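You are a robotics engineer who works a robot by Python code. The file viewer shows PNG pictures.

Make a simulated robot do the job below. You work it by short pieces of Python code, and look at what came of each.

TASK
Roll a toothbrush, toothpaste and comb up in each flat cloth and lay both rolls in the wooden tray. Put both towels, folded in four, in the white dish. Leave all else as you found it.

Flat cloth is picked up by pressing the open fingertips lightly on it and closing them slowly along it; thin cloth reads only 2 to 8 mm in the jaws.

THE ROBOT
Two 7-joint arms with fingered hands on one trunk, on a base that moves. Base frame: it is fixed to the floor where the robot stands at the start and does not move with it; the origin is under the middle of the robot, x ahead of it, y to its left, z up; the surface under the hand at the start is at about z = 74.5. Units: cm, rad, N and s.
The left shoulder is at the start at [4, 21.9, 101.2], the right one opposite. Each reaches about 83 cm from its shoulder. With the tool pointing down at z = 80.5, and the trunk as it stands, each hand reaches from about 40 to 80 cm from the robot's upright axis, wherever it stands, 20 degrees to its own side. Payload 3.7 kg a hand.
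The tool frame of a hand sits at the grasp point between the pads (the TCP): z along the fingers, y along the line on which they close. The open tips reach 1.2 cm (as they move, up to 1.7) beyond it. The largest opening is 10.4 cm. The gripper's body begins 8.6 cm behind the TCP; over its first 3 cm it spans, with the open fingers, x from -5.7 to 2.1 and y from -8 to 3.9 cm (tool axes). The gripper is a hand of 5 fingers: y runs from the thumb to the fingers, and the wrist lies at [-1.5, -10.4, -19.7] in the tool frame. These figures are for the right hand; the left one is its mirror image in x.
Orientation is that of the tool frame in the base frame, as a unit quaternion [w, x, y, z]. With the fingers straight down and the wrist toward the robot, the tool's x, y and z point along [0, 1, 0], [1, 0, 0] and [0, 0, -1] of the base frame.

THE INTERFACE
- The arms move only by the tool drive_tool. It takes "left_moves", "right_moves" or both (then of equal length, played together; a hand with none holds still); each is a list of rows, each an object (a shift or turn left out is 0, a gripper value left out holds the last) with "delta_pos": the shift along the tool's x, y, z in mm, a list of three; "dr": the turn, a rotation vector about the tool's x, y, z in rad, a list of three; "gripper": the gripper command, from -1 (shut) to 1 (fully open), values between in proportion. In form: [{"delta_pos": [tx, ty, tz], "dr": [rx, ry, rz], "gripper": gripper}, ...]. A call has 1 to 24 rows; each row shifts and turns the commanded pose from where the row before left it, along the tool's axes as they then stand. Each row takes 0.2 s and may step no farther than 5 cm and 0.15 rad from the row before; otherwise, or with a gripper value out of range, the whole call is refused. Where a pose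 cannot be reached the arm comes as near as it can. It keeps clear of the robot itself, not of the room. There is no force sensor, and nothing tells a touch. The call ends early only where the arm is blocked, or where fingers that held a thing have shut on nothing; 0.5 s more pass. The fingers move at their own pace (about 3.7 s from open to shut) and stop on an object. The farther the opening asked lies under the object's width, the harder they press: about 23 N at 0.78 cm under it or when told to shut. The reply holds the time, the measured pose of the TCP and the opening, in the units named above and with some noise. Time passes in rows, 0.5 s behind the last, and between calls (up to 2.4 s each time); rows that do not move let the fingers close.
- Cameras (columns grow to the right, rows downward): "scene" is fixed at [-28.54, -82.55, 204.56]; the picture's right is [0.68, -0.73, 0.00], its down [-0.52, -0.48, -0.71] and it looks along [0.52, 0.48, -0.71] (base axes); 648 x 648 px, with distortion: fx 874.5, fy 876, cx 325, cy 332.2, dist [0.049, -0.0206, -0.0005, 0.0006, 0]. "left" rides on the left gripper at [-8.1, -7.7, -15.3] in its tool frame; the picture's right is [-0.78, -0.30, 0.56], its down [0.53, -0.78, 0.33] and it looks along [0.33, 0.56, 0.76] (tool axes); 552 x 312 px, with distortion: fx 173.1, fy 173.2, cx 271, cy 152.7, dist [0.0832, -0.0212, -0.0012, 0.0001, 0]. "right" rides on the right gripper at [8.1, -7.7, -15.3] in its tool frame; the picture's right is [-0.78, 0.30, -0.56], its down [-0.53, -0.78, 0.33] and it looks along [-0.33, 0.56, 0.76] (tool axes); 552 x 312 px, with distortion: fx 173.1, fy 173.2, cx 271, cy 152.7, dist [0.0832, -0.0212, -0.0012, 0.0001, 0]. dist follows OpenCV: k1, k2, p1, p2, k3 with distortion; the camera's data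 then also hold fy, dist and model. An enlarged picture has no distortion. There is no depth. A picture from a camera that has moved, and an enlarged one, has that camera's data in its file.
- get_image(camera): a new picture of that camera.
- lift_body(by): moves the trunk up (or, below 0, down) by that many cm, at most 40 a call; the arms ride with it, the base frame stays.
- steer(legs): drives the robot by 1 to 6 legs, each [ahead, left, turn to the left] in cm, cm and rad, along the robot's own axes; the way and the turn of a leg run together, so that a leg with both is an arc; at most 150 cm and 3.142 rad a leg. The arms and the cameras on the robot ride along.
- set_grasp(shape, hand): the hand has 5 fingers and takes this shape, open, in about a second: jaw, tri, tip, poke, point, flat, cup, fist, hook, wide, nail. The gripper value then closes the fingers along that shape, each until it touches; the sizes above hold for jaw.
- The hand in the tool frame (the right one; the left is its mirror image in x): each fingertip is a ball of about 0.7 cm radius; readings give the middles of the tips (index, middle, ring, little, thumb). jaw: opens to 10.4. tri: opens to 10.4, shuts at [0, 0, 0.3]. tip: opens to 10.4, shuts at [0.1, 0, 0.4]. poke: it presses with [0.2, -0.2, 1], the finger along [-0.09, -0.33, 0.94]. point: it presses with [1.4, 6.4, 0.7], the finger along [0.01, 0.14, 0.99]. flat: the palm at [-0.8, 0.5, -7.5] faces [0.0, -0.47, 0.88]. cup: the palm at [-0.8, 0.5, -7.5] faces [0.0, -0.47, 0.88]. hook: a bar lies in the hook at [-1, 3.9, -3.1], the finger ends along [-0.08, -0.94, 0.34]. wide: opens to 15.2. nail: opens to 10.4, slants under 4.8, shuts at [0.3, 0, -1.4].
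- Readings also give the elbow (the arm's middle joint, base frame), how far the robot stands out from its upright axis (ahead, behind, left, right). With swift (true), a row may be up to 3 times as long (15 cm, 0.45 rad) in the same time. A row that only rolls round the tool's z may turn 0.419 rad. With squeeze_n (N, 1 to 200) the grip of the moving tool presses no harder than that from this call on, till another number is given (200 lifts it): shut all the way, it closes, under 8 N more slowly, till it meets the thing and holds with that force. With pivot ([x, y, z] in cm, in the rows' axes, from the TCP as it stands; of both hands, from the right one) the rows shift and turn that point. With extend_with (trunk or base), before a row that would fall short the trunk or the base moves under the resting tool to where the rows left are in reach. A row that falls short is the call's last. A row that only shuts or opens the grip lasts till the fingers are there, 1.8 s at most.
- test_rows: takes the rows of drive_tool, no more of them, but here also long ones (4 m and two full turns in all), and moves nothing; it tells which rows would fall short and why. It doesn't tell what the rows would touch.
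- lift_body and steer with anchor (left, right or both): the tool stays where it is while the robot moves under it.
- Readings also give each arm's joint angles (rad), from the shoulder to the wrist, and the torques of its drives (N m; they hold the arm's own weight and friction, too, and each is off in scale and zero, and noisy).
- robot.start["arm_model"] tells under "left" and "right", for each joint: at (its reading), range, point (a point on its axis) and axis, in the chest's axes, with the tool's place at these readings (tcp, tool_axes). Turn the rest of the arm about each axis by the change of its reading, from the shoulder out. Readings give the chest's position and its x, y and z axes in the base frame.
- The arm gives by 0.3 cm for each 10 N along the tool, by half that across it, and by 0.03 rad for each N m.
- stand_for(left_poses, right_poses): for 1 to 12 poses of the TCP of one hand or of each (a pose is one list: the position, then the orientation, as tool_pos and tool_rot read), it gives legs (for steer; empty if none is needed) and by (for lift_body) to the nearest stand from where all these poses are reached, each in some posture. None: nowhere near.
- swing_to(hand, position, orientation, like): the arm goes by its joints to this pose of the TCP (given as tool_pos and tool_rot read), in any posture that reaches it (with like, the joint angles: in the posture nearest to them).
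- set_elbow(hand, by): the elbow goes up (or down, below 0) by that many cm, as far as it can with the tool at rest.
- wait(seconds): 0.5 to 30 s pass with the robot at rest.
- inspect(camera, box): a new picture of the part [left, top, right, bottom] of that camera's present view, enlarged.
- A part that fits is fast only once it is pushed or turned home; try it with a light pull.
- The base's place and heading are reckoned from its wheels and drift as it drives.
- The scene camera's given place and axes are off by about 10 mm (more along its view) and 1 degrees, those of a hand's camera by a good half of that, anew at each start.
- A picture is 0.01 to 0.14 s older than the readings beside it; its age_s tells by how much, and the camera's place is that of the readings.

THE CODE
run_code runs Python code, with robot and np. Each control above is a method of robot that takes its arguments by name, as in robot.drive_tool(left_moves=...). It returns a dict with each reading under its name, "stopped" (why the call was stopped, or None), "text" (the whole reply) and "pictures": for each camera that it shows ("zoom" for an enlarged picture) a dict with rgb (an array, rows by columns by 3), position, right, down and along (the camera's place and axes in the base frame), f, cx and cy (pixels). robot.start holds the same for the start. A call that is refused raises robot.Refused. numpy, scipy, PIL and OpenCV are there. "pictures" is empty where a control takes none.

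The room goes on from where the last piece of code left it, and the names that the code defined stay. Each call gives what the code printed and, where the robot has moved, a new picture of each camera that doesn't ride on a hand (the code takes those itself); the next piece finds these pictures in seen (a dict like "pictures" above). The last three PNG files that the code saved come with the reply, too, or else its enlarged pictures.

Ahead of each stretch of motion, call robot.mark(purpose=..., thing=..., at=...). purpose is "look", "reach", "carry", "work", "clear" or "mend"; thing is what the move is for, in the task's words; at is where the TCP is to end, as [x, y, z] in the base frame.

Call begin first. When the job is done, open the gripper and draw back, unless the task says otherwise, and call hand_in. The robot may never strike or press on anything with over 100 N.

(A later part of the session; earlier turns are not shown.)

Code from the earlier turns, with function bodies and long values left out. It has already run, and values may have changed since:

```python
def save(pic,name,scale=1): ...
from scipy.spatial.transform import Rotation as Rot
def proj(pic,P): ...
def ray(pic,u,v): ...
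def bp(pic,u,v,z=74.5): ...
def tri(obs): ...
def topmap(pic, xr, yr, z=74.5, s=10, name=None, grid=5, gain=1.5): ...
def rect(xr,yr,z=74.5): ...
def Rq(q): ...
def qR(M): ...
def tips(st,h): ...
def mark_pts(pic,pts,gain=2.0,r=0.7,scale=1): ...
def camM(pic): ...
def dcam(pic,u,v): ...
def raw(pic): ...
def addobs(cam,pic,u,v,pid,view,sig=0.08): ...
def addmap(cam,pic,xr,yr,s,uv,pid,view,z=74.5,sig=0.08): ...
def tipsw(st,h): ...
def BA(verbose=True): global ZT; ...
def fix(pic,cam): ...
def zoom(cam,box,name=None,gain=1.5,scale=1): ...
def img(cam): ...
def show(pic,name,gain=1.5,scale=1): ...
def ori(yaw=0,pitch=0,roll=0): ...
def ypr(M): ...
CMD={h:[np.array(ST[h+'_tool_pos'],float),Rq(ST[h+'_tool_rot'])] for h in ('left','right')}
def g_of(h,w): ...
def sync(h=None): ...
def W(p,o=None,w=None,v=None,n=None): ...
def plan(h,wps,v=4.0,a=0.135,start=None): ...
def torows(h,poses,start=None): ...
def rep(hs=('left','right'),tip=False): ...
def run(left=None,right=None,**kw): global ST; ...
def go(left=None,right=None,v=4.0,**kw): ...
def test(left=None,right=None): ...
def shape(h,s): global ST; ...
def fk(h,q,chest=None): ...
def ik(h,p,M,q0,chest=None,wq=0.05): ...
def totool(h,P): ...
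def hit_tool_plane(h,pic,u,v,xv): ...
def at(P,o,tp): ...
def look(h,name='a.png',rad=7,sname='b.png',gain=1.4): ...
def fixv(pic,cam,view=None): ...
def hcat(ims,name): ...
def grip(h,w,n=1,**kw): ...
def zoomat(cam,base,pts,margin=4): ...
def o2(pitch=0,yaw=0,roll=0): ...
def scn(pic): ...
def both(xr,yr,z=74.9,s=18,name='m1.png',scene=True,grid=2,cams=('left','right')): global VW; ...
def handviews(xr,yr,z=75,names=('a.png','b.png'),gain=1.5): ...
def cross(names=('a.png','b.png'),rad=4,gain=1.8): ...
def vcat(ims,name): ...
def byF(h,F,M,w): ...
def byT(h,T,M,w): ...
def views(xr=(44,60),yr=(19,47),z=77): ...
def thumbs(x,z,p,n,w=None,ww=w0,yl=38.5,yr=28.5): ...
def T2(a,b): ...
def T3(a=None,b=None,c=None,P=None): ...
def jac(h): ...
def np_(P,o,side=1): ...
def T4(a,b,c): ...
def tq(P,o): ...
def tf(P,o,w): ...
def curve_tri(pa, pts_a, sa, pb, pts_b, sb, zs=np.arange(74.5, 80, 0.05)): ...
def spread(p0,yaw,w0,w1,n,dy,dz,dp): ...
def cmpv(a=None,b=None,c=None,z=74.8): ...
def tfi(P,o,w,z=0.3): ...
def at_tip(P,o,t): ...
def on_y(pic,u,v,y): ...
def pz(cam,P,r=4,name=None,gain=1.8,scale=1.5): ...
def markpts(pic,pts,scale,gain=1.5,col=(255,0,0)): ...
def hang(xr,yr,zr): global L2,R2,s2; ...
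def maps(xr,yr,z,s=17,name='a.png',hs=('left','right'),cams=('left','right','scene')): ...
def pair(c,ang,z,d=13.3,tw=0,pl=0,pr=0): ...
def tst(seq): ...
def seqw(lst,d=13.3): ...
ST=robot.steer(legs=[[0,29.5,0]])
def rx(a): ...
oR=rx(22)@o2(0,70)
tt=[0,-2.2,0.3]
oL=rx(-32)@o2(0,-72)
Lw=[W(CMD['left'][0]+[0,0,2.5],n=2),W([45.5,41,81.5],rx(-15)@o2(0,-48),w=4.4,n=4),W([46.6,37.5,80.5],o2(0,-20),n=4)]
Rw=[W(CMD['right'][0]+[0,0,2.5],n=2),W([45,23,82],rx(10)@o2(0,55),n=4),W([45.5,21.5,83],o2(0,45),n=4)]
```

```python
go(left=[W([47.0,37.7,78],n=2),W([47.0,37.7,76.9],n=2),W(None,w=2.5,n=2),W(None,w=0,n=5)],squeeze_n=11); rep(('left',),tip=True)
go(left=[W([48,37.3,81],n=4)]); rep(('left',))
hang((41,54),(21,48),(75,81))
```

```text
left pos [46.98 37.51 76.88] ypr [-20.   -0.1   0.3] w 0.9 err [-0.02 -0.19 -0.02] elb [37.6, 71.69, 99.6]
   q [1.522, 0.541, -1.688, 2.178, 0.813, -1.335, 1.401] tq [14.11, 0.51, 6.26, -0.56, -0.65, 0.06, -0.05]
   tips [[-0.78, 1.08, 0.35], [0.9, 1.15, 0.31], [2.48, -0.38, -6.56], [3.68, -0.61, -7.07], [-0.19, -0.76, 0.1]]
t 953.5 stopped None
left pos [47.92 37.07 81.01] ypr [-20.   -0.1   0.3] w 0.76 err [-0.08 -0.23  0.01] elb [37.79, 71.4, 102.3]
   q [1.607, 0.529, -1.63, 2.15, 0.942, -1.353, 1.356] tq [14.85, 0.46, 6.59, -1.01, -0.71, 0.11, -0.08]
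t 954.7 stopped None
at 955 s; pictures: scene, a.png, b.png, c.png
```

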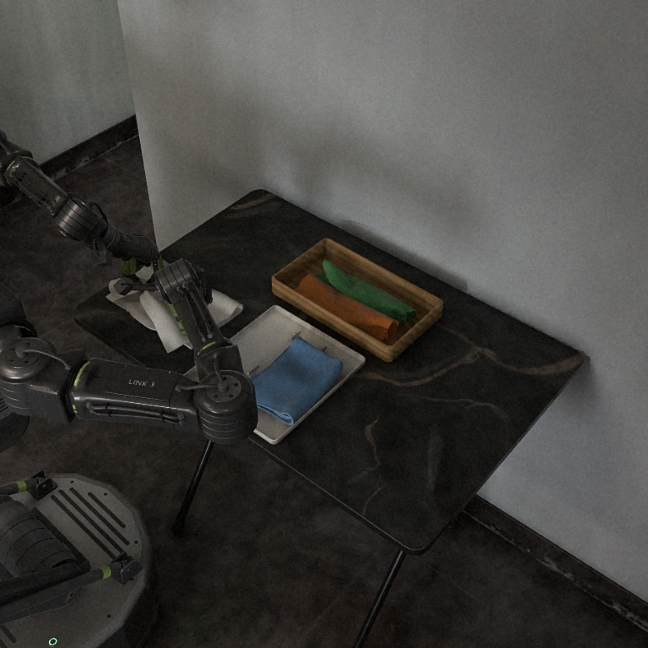

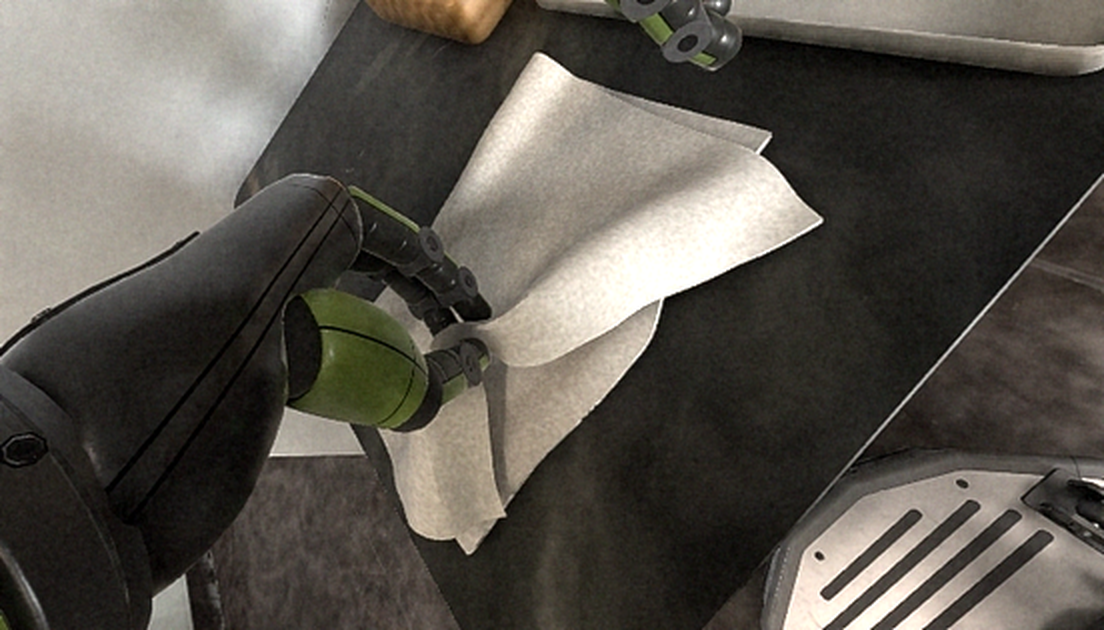

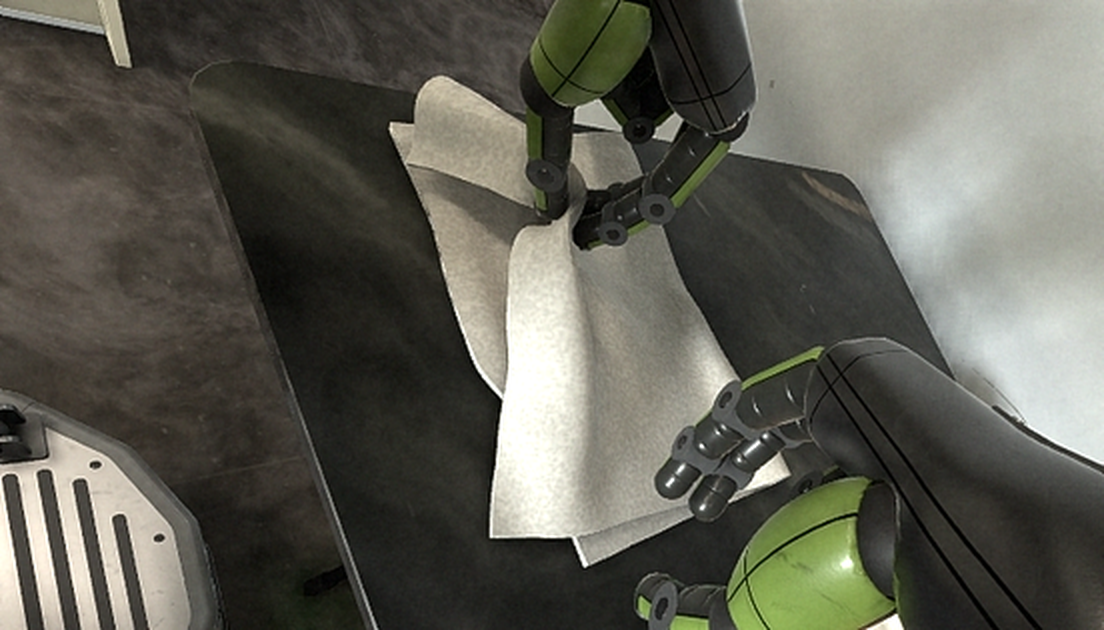

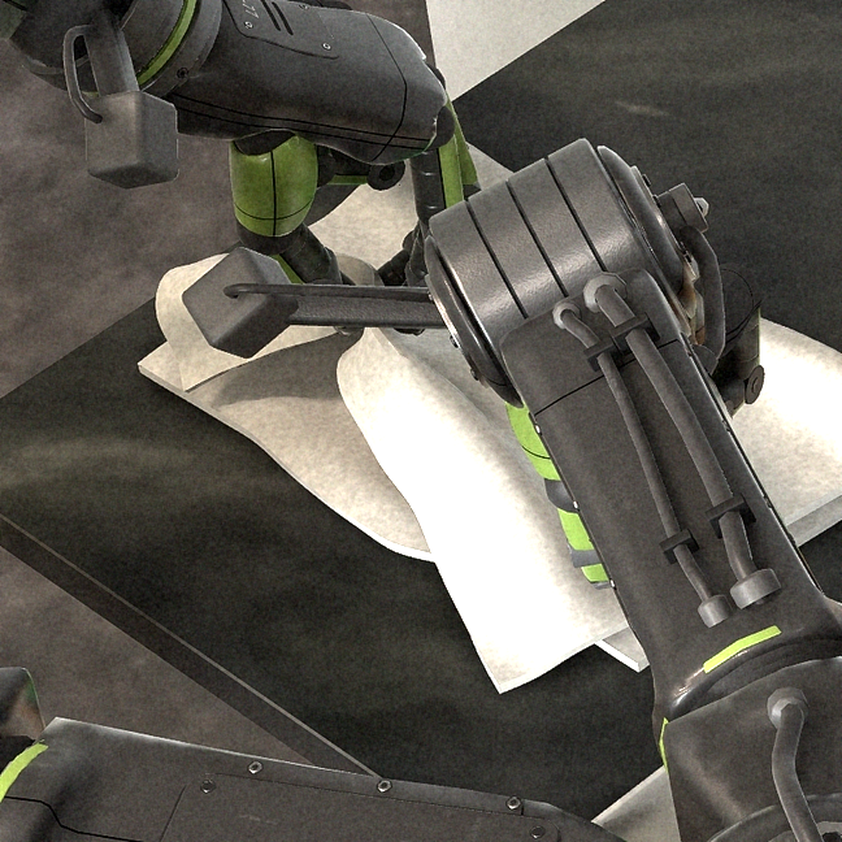

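```python
robot.mark(purpose='mend',thing='grey towel',at=[71,36,79.5])
go(left=[W([53,36.5,88.5],o2(0,-18),n=4),W([62,36,90.5],o2(0,-14),n=4),W([71.5,36,80],o2(0,-10),n=6)]); rep(('left',))
hang((41,76),(19,50),(75,81))
```

```text
left pos [71.42 35.79 80.01] ypr [-10.2  -0.3   0.4] w 0.73 err [-0.08 -0.21  0.01] elb [41.11, 60.49, 100.41]
   q [1.541, 0.173, -1.571, 1.059, 1.079, -1.079, 0.831] tq [20.92, 0.38, 5.73, -0.72, -0.62, 0.52, 0.01]
t 958.3 stopped None
at 959 s; pictures: scene, a.png, b.png, c.png
```

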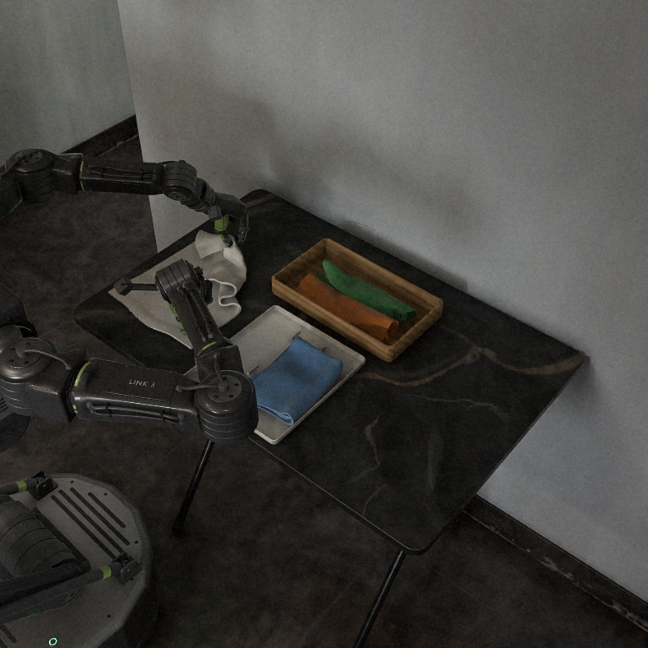

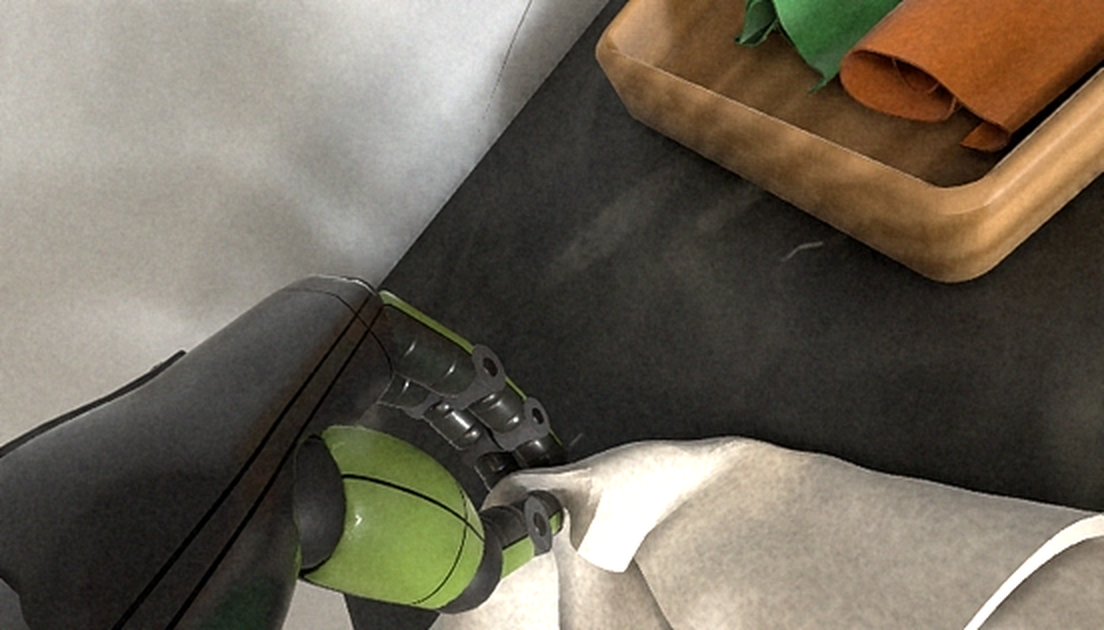

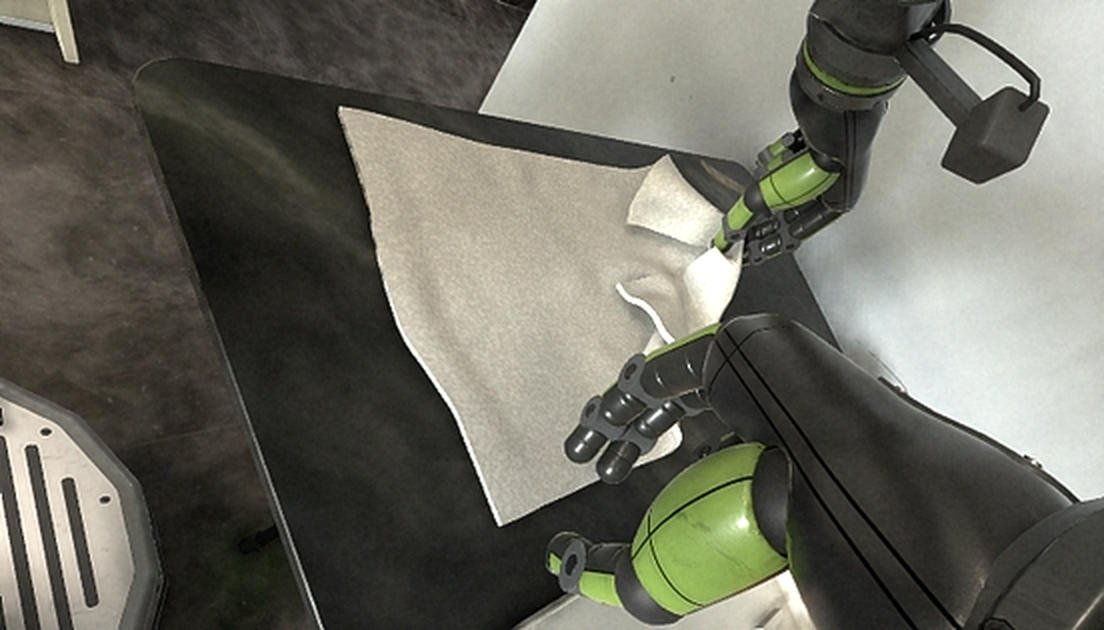

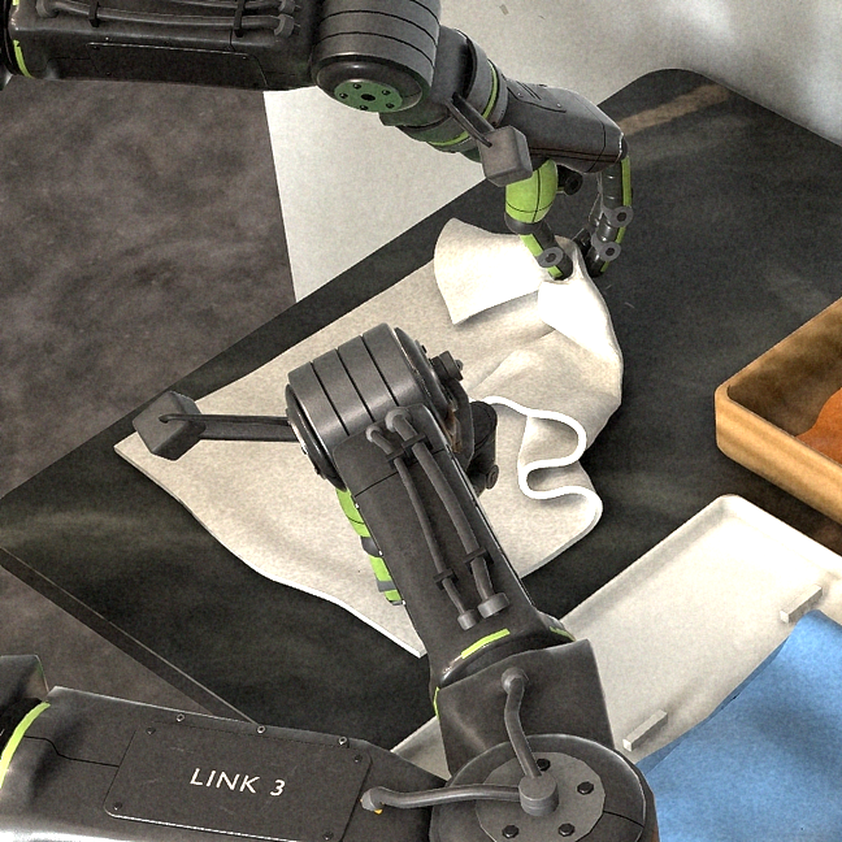

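```python
print('L');cmpv(None,(340,107),(115,447),75.2); print('R');cmpv(None,(499,525),(421,654),75.2)
oL=o2(0,-45); oR=o2(0,48); tt=[0,-2.1,0.3]
pL=at_tip([44.3,46.1,79],oL,tt); pR=at_tip([46.4,22.3,78.6],oR,tt)
Lw=[W(None,w=2.7,n=4),W([71,36.3,84],n=2),W([58,41,84],o2(0,-28),n=4),W(pL,oL,n=4)]
Rw=[W(None,w=2.7,n=4),W(None,n=2),W(None,n=3),W(pR,oR,n=5)]
test([Lw[-1],W(pL-[0,0,3.2],oL)],[Rw[-1],W(pR-[0,0,3.2],oR)])
robot.mark(purpose='reach',thing='grey towel',at=list(pL-[0,0,3.2]))
go(left=Lw,right=Rw); rep(tip=True)
hang((41,54),(20,48),(75,78)); maps((38,66),(17,51),75.2,s=17,name='m1.png')
```

```text
L
[('R', array([44.74, 47.18, 75.2 ])), ('S', array([44.9 , 47.38, 75.2 ]))]
R
[('R', array([45.87, 21.65, 75.2 ])), ('S', array([46.01, 21.59, 75.2 ]))]
every row is in reach
left fingertips at the last pose, as now bent (base frame): [[45.8, 43.1, 75.7], [47.1, 44.3, 75.7], [47.2, 46.4, 82.7], [47.9, 47.4, 83.2], [45.2, 44.9, 76.0]]
right fingertips at the last pose, as now bent (base frame): [[48.5, 25.9, 75.2], [49.9, 24.7, 75.3], [49.2, 21.5, 81.2], [49.9, 20.7, 81.8], [46.3, 22.1, 75.3]]
left pos [45.73 44.42 79.33] ypr [-45.   -0.    0.4] w 2.76 err [-0.05 -0.2   0.03] elb [30.49, 80.8, 100.12]
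   q [1.511, 0.908, -1.588, 2.246, 1.115, -1.009, 0.668] tq [12.47, 0.72, 6.52, -0.4, -0.5, 0.59, -0.07]
   tips [[-0.81, 2.11, 0.39], [0.91, 2.16, 0.35], [2.55, -0.64, -5.45], [3.73, -0.84, -6.21], [-0.08, -2.2, 0.25]]
right pos [47.8  23.79 78.79] ypr [48.1 -0.3  0.1] w 2.63 err [-0.01 -0.07 -0.11] elb [29.29, -11.6, 100.02]
   q [1.503, 0.96, -1.593, 2.157, 1.225, -0.925, 0.459] tq [15.61, 0.51, 6.35, 0.9, -0.3, 1.03, 0.13]
   tips [[0.91, 1.98, 0.44], [-0.93, 2.17, 0.4], [-2.58, -0.65, -5.49], [-3.64, -0.91, -6.22], [0.07, -2.14, 0.34]]
t 962.4 stopped None
at 962 s; pictures: scene, b.png, c.png, m1.png
```

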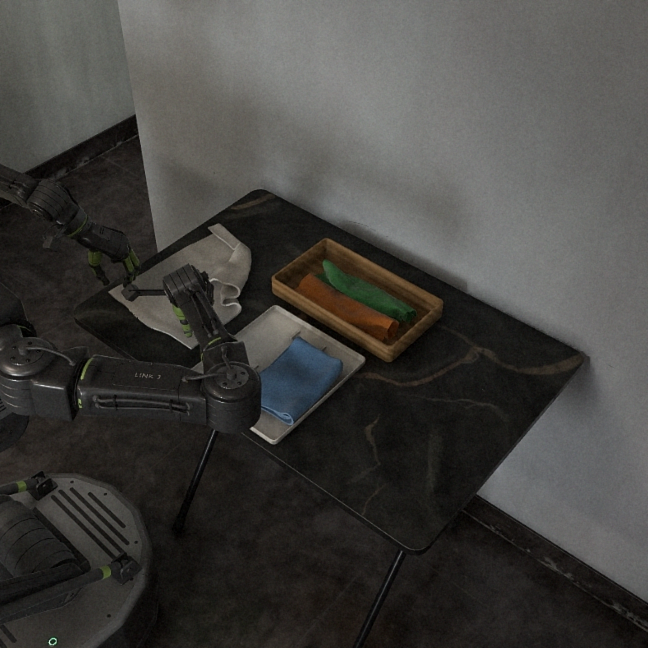

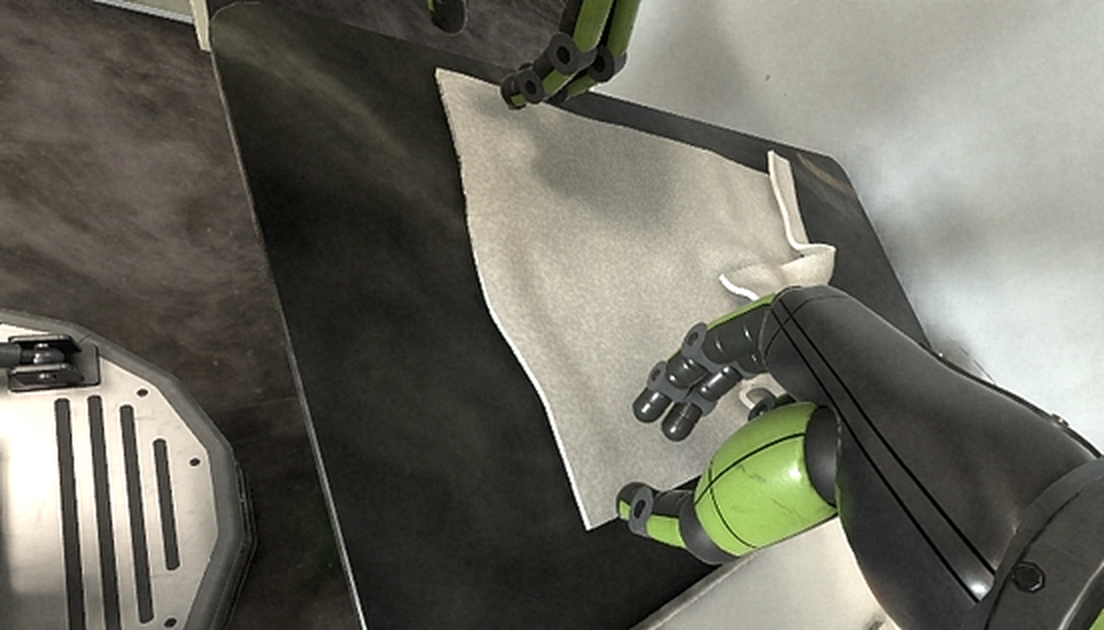

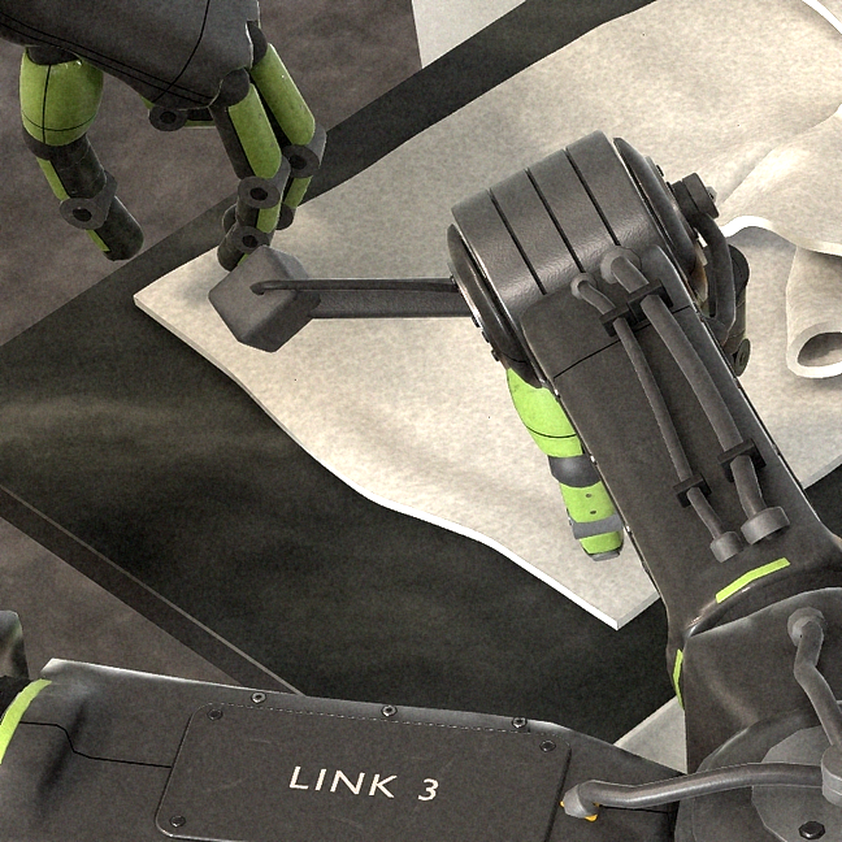

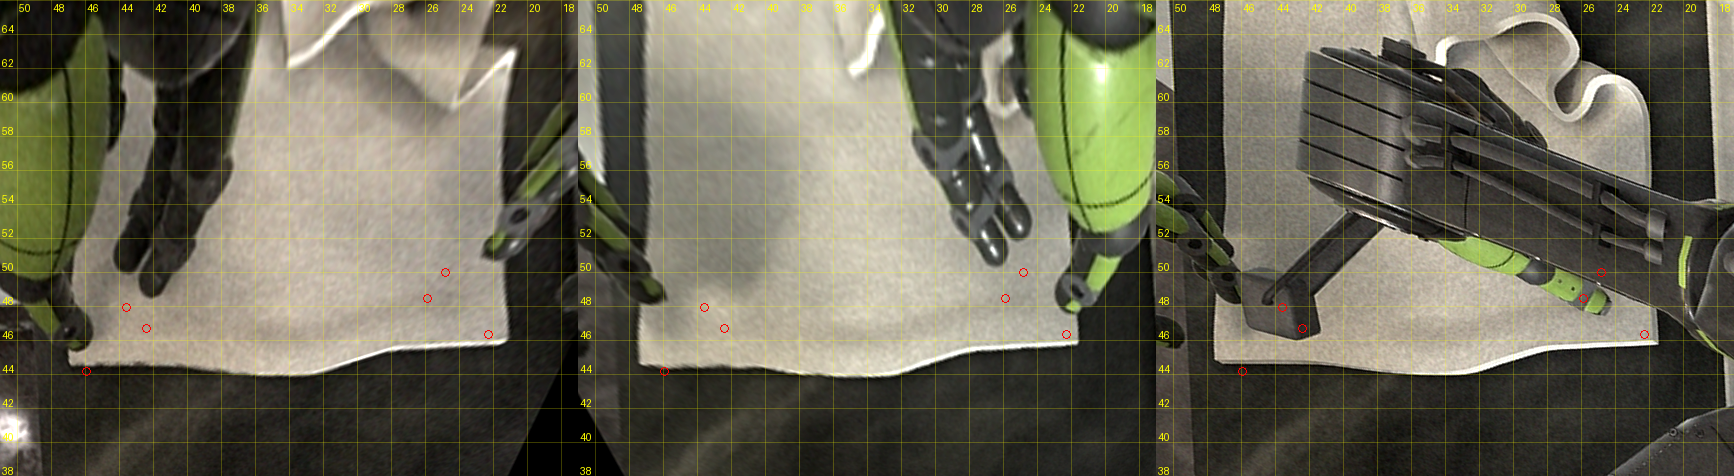

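```python
pl=CMD['left'][0]+[1.35,0.35,0]; pr=CMD['right'][0]+[0.2,0.08,0]
go(left=[W([pl[0],pl[1],77.3],n=2),W([pl[0],pl[1],76.08],n=2)],right=[W([pr[0],pr[1],76.9],n=2),W([pr[0],pr[1],75.68],n=2)]); rep(tip=True)
eL=ST['left_tool_pos'][2]-CMD['left'][0][2]; eR=ST['right_tool_pos'][2]-CMD['right'][0][2]
maps((40,54),(17,51),75.2,s=17,name='m1.png')
if 0.1<eL<0.45 and 0.08<eR<0.45:
    cl=[W(None,w=1.5,n=3),W(None,w=0,n=4)]; go(left=cl,right=cl,squeeze_n=11); rep(tip=True)
a=pz('left',CMD['left'][0],r=3.5,gain=1.3); b=pz('right',CMD['right'][0],r=3.5,gain=1.2); hcat([a[1],b[1]],'a.png')
s2=scn(zoomat('scene',scn(img('scene')),rect((42,54),(20,49),76))); show(s2,'c.png',1.4,1.3)
```

```text
left pos [47.06 44.77 76.25] ypr [-45.   -0.2   0.3] w 2.77 err [-0.07 -0.2   0.17] elb [30.5, 80.7, 98.54]
   q [1.44, 0.901, -1.616, 2.182, 1.045, -0.946, 0.635] tq [11.51, 0.44, 4.96, -0.04, -0.13, 0.26, -0.04]
   tips [[-0.81, 2.11, 0.39], [0.92, 2.01, 0.44], [2.55, -0.64, -5.45], [3.73, -0.84, -6.21], [-0.08, -2.2, 0.25]]
right pos [48.01 23.84 75.83] ypr [48.1 -0.5  0.1] w 2.66 err [ 0.   -0.1   0.15] elb [29.4, -11.38, 98.5]
   q [1.433, 0.951, -1.616, 2.133, 1.14, -0.874, 0.466] tq [14.08, 0.74, 4.47, 0.76, -0.15, 0.35, 0.11]
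   tips [[0.91, 1.98, 0.44], [-0.9, 1.95, 0.45], [-2.58, -0.65, -5.49], [-3.64, -0.91, -6.22], [-0.05, -2.28, 0.28]]
t 963.6 stopped None
left pos [47.05 44.75 76.2 ] ypr [-45.   -0.2   0.2] w 1.02 err [-0.08 -0.22  0.12] elb [30.5, 80.69, 98.41]
   q [1.438, 0.901, -1.616, 2.182, 1.045, -0.944, 0.635] tq [12.0, 1.82, 4.95, -0.31, -0.26, -0.11, -0.14]
   tips [[-1.0, 0.96, 0.29], [0.91, 1.0, 0.26], [2.49, -0.49, -6.55], [3.7, -0.53, -7.07], [-0.09, -0.61, 0.05]]
right pos [48.06 23.84 75.73] ypr [48.1 -0.5  0.2] w 0.69 err [ 0.05 -0.1   0.05] elb [29.39, -11.39, 98.4]
   q [1.429, 0.951, -1.618, 2.133, 1.138, -0.873, 0.468] tq [14.37, 1.38, 4.61, 0.91, -0.24, -0.18, 0.07]
   tips [[0.79, 0.73, 0.35], [-0.89, 0.64, 0.16], [-2.54, -0.44, -6.5], [-3.69, -0.44, -6.98], [0.1, 0.02, -0.1]]
t 965.9 stopped None
at 966 s; pictures: scene, m1.png, a.png, c.png
```

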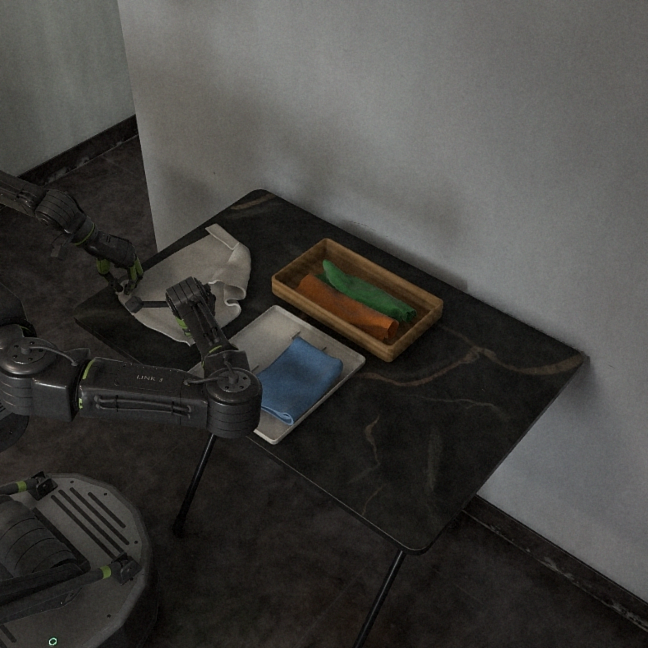

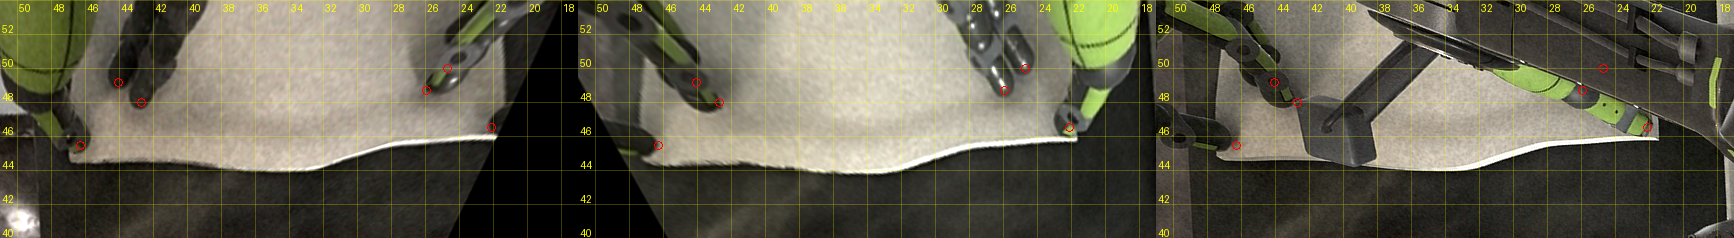

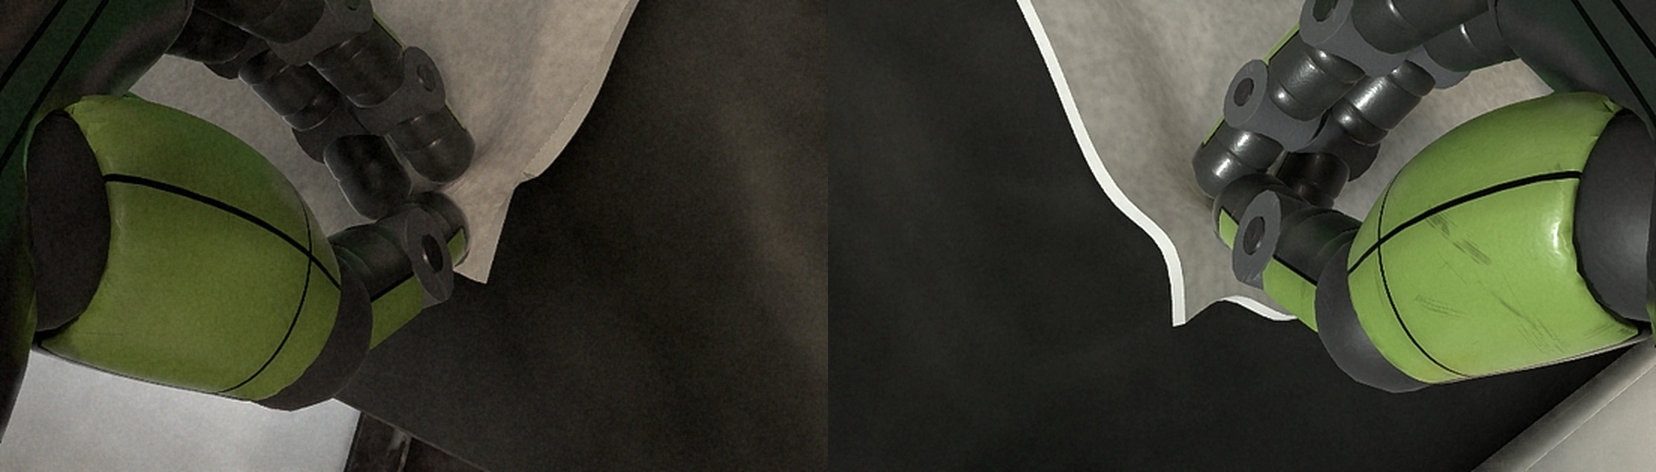

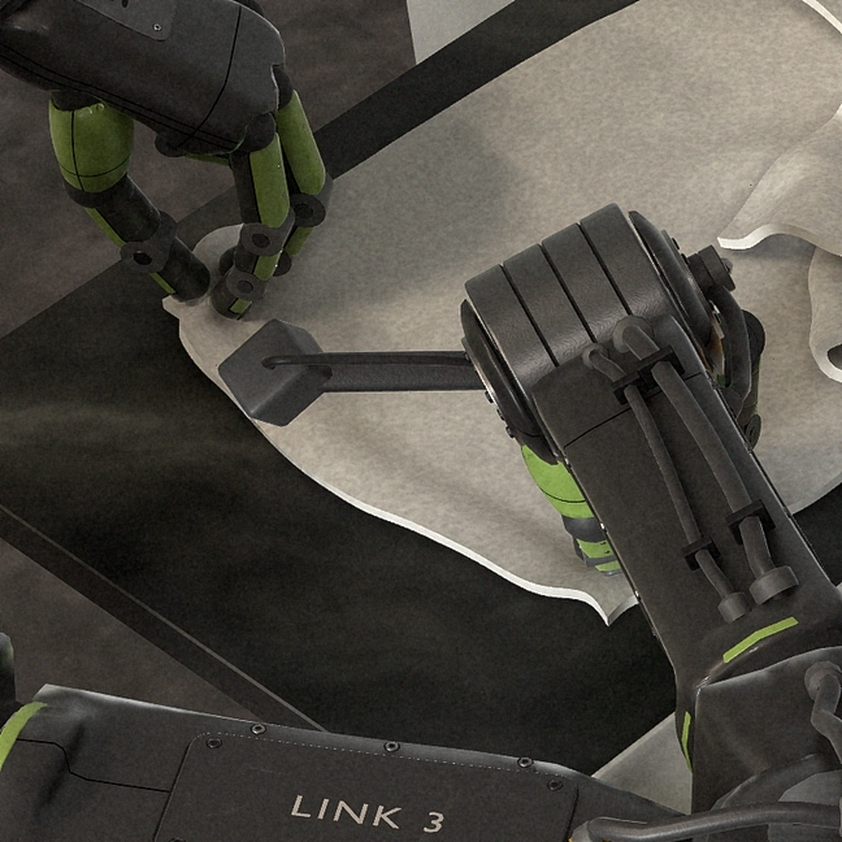

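```python
robot.mark(purpose='carry',thing='grey towel',at=[45,44.3,112])
go(left=[W([47.1,44.8,77.5],n=2),W([47.1,44.7,81],n=3)],right=[W([48,23.95,77.1],n=2),W([47.8,23.9,80.6],n=3)]); rep(tip=True)
a=pz('left',CMD['left'][0],r=3.5,gain=1.3); b=pz('right',CMD['right'][0],r=3.5,gain=1.2); hcat([a[1],b[1]],'a.png')
s2=scn(zoomat('scene',scn(img('scene')),rect((42,54),(20,49),78))); show(s2,'c.png',1.4,1.3)
```

```text
STOPPED stopped in row 5 (right hand): the held thing left the tool; the commanded pose is now the measured one
t: 967.3
left_tool_pos: [47.02, 44.57, 80.07]
left_tool_rot: [-0.001, 0.924, 0.382, 0.002]
left_grip_width: 0.86
left_shape: tri
left_fingertips: [[-1.0, 0.96, 0.29], [0.94, 0.93, 0.28], [2.47, -0.45, -6.58], [3.7, -0.53, -7.07], [-0.08, -0.59, 0.1]]
left_joint angles: [1.541, 0.899, -1.592, 2.199, 1.166, -0.997, 0.623]
left_joint torques: [13.53, 0.55, 6.58, -0.96, -0.29, 0.53, -0.13]
left_elbow:
left pos [47.02 44.57 80.07] ypr [-45.1   0.    0.3] w 0.86 err [0. 0. 0.] elb [30.71, 80.6, 100.7]
   q [1.541, 0.899, -1.592, 2.199, 1.166, -0.997, 0.623] tq [13.53, 0.55, 6.58, -0.96, -0.29, 0.53, -0.13]
   tips [[-1.0, 0.96, 0.29], [0.94, 0.93, 0.28], [2.47, -0.45, -6.58], [3.7, -0.53, -7.07], [-0.08, -0.59, 0.1]]
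right pos [47.83 23.76 79.56] ypr [48.1 -0.3  0.1] w 0.0 err [0. 0. 0.] elb [29.29, -11.72, 100.1]
   q [1.506, 0.962, -1.569, 2.161, 1.244, -0.946, 0.452] tq [16.29, 0.11, 6.41, 0.53, -0.18, 0.87, 0.13]
   tips [[0.79, 0.33, 0.41], [-0.88, 0.32, 0.37], [-2.51, -0.69, -5.73], [-3.62, -0.79, -6.43], [0.0, -0.43, 0.23]]
t 967.3 stopped stopped in row 5 (right hand): the held thing left the tool; the commanded pose is now the measured one
at 967 s; pictures: scene, a.png, c.png
```

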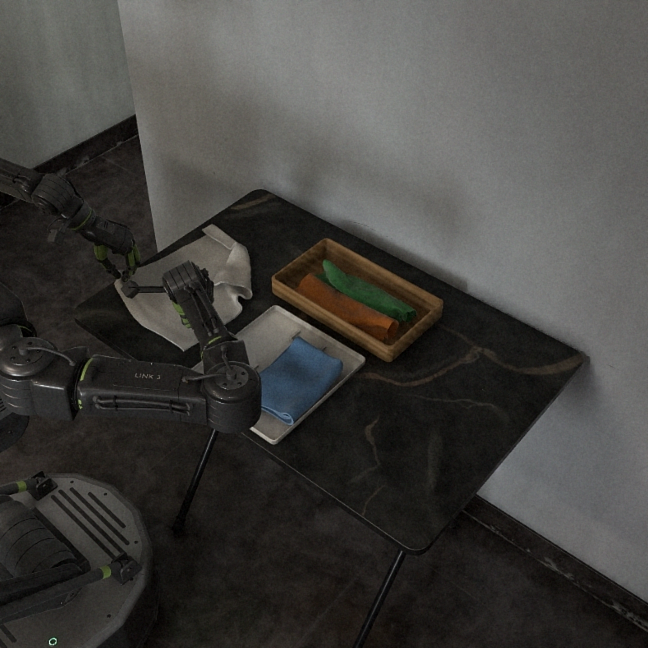

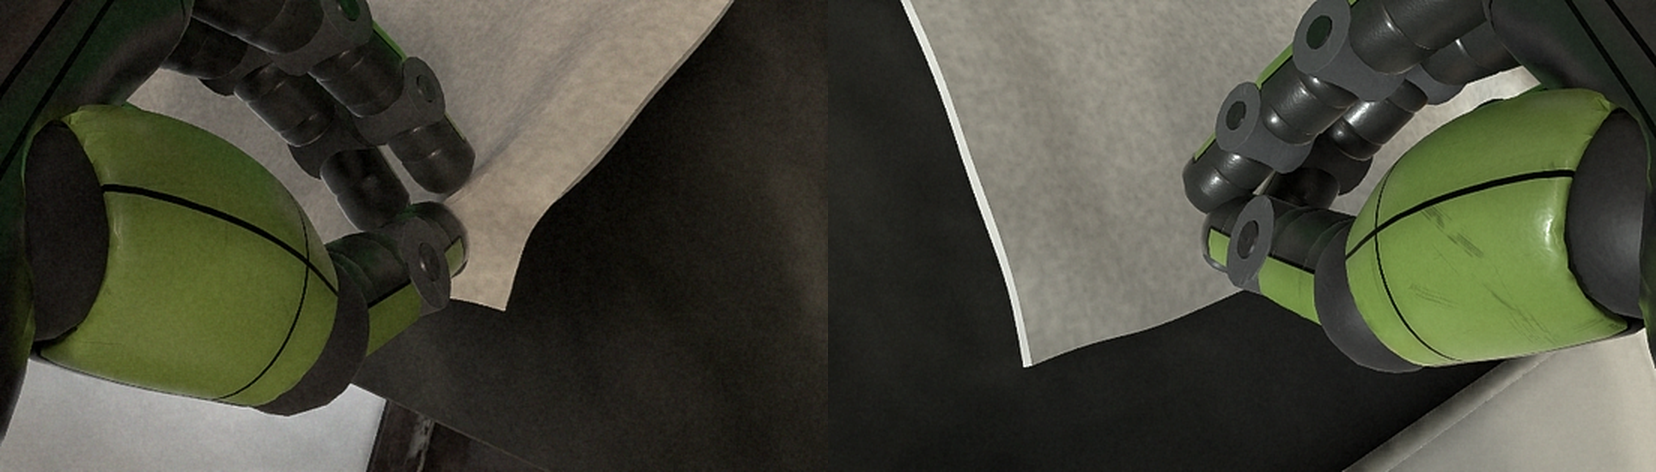

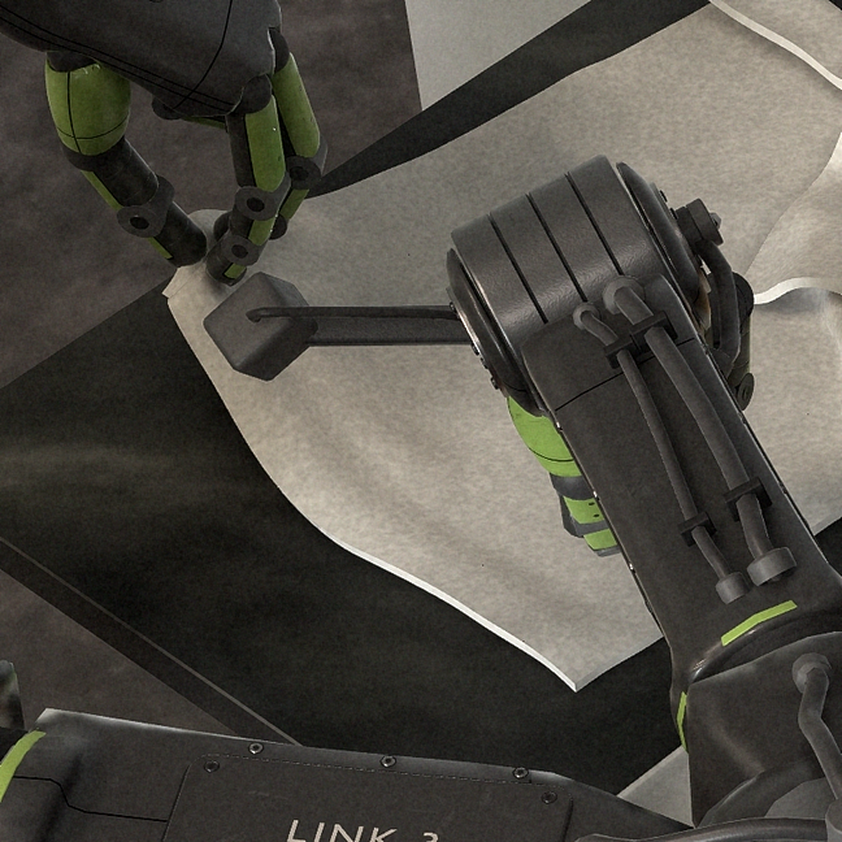

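```python
c1=bp(b[0],(1028-828)/1.5,366/1.5,75.2); c2=bp(s2,577/1.3,687/1.3,75.2); print(c1,c2)
oR=o2(0,48); tt=[0,-2.3,0.3]
th=np.array([(c1[0]+c2[0])/2+0.85,(c1[1]+c2[1])/2+0.95,0])
robot.mark(purpose='mend',thing='grey towel',at=list(at_tip(th+[0,0,75.3],oR,tt)))
go(right=[W(at_tip(th+[0,0,77.8],oR,tt),oR,w=3.1,n=4),W(at_tip(th+[0,0,76.4],oR,tt),n=2),W(at_tip(th+[0,0,75.28],oR,tt),n=2)]); rep(('right',),tip=True)
b=pz('right',CMD['right'][0],r=3.5,gain=1.2,scale=2,name='a.png')
```

```text
[44.55  22.347 75.2  ] [44.546 22.242 75.2  ]
right pos [46.98 25.01 75.81] ypr [48.1 -0.2  0.1] w 3.12 err [0.04 0.06 0.23] elb [30.0, -10.91, 98.09]
   q [1.415, 0.925, -1.602, 2.168, 1.096, -0.911, 0.529] tq [13.93, 0.54, 3.94, 0.45, -0.28, 0.14, 0.1]
   tips [[0.85, 2.16, 0.39], [-0.84, 2.18, 0.41], [-2.51, -0.71, -5.56], [-3.66, -0.73, -6.17], [-0.03, -2.33, 0.33]]
t 969.4 stopped None
at 969 s; pictures: scene, a.png
```

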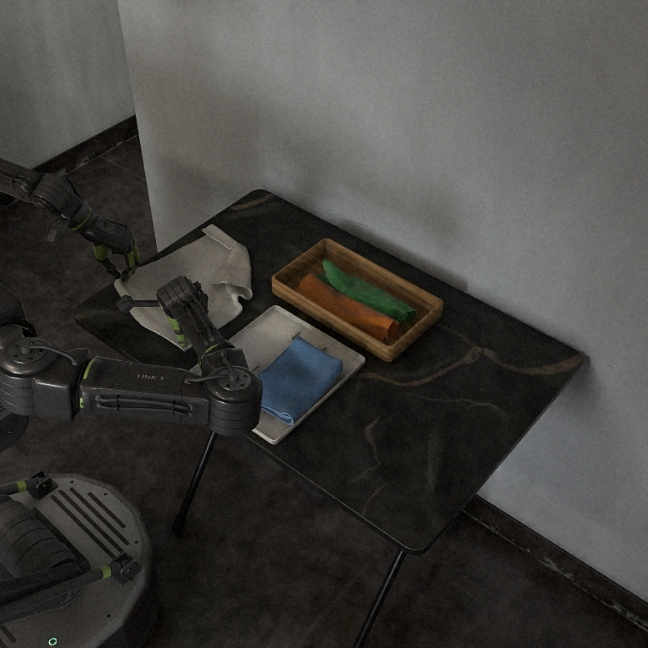

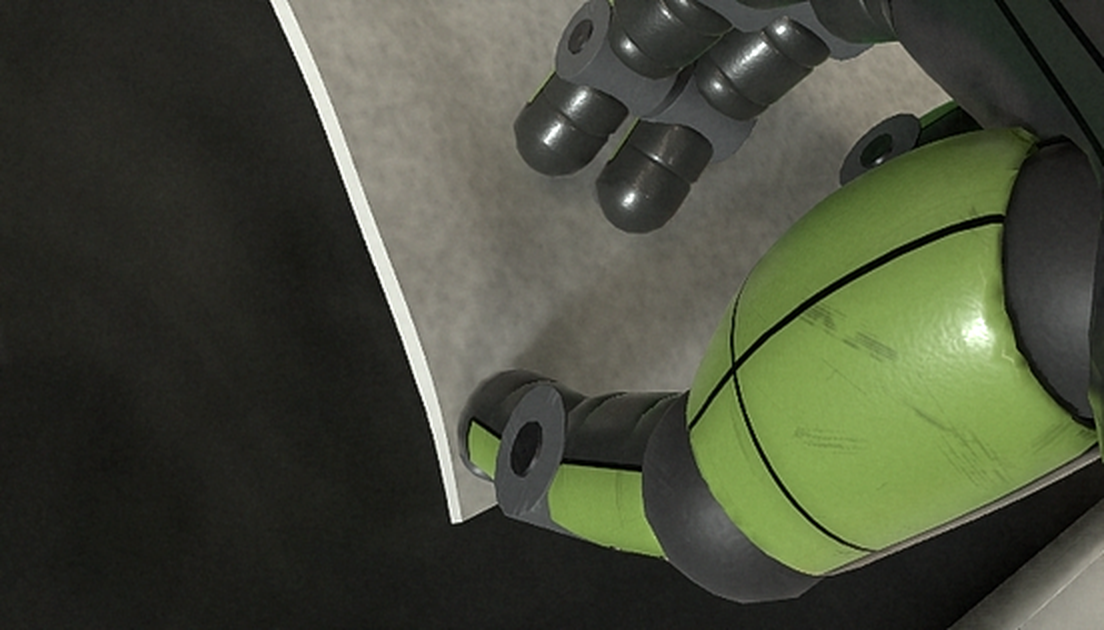

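```python
oR2=oR@Rot.from_euler('x',-4,degrees=True).as_matrix()
go(right=[W(CMD['right'][0]-[0,0,0.04],oR2,n=1),W(None,w=2.2,n=2),W(None,w=1.3,n=2),W(None,w=0,n=4)],squeeze_n=11); rep(('right',),tip=True)
b=pz('right',CMD['right'][0],r=3.5,gain=1.2,scale=2,name='a.png'); b=pz('left',CMD['right'][0],r=3.5,gain=1.2,scale=1.5,name='b.png')
```

```text
STOPPED stopped in row 9 (left hand): the held thing left the tool; the commanded pose is now the measured one
t: 972.5
left_tool_pos: [47.01, 44.59, 80.06]
left_tool_rot: [-0.001, 0.924, 0.383, 0.002]
left_grip_width: 0.0
left_shape: tri
left_fingertips: [[-0.85, 0.41, 0.47], [0.87, 0.24, 0.43], [2.47, -0.76, -6.08], [3.59, -0.81, -6.57], [-0.05, -0.45, 0.32]]
left_joint angles: [1.541, 0.899, -1.592, 2.199, 1.166, -0.997, 0.623]
left_joint torques: [13.25, 0.1, 6.47, -0.74, -0.39, 0.57, -0.07]
left_elbow
right pos [46.93 24.95 75.71] ypr [48.1 -4.  -0.1] w 0.55 err [0. 0. 0.] elb [28.81, -11.8, 97.59]
   q [1.379, 0.969, -1.593, 2.201, 1.021, -0.845, 0.55] tq [14.59, 1.35, 4.97, 1.28, -0.18, 0.23, 0.12]
   tips [[0.75, 0.68, 0.24], [-1.0, 0.47, 0.19], [-2.44, -0.5, -6.56], [-3.68, -0.54, -7.13], [0.17, 0.0, -0.12]]
t 972.5 stopped stopped in row 9 (left hand): the held thing left the tool; the commanded pose is now the measured one
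at 972 s; pictures: scene, a.png, b.png
```

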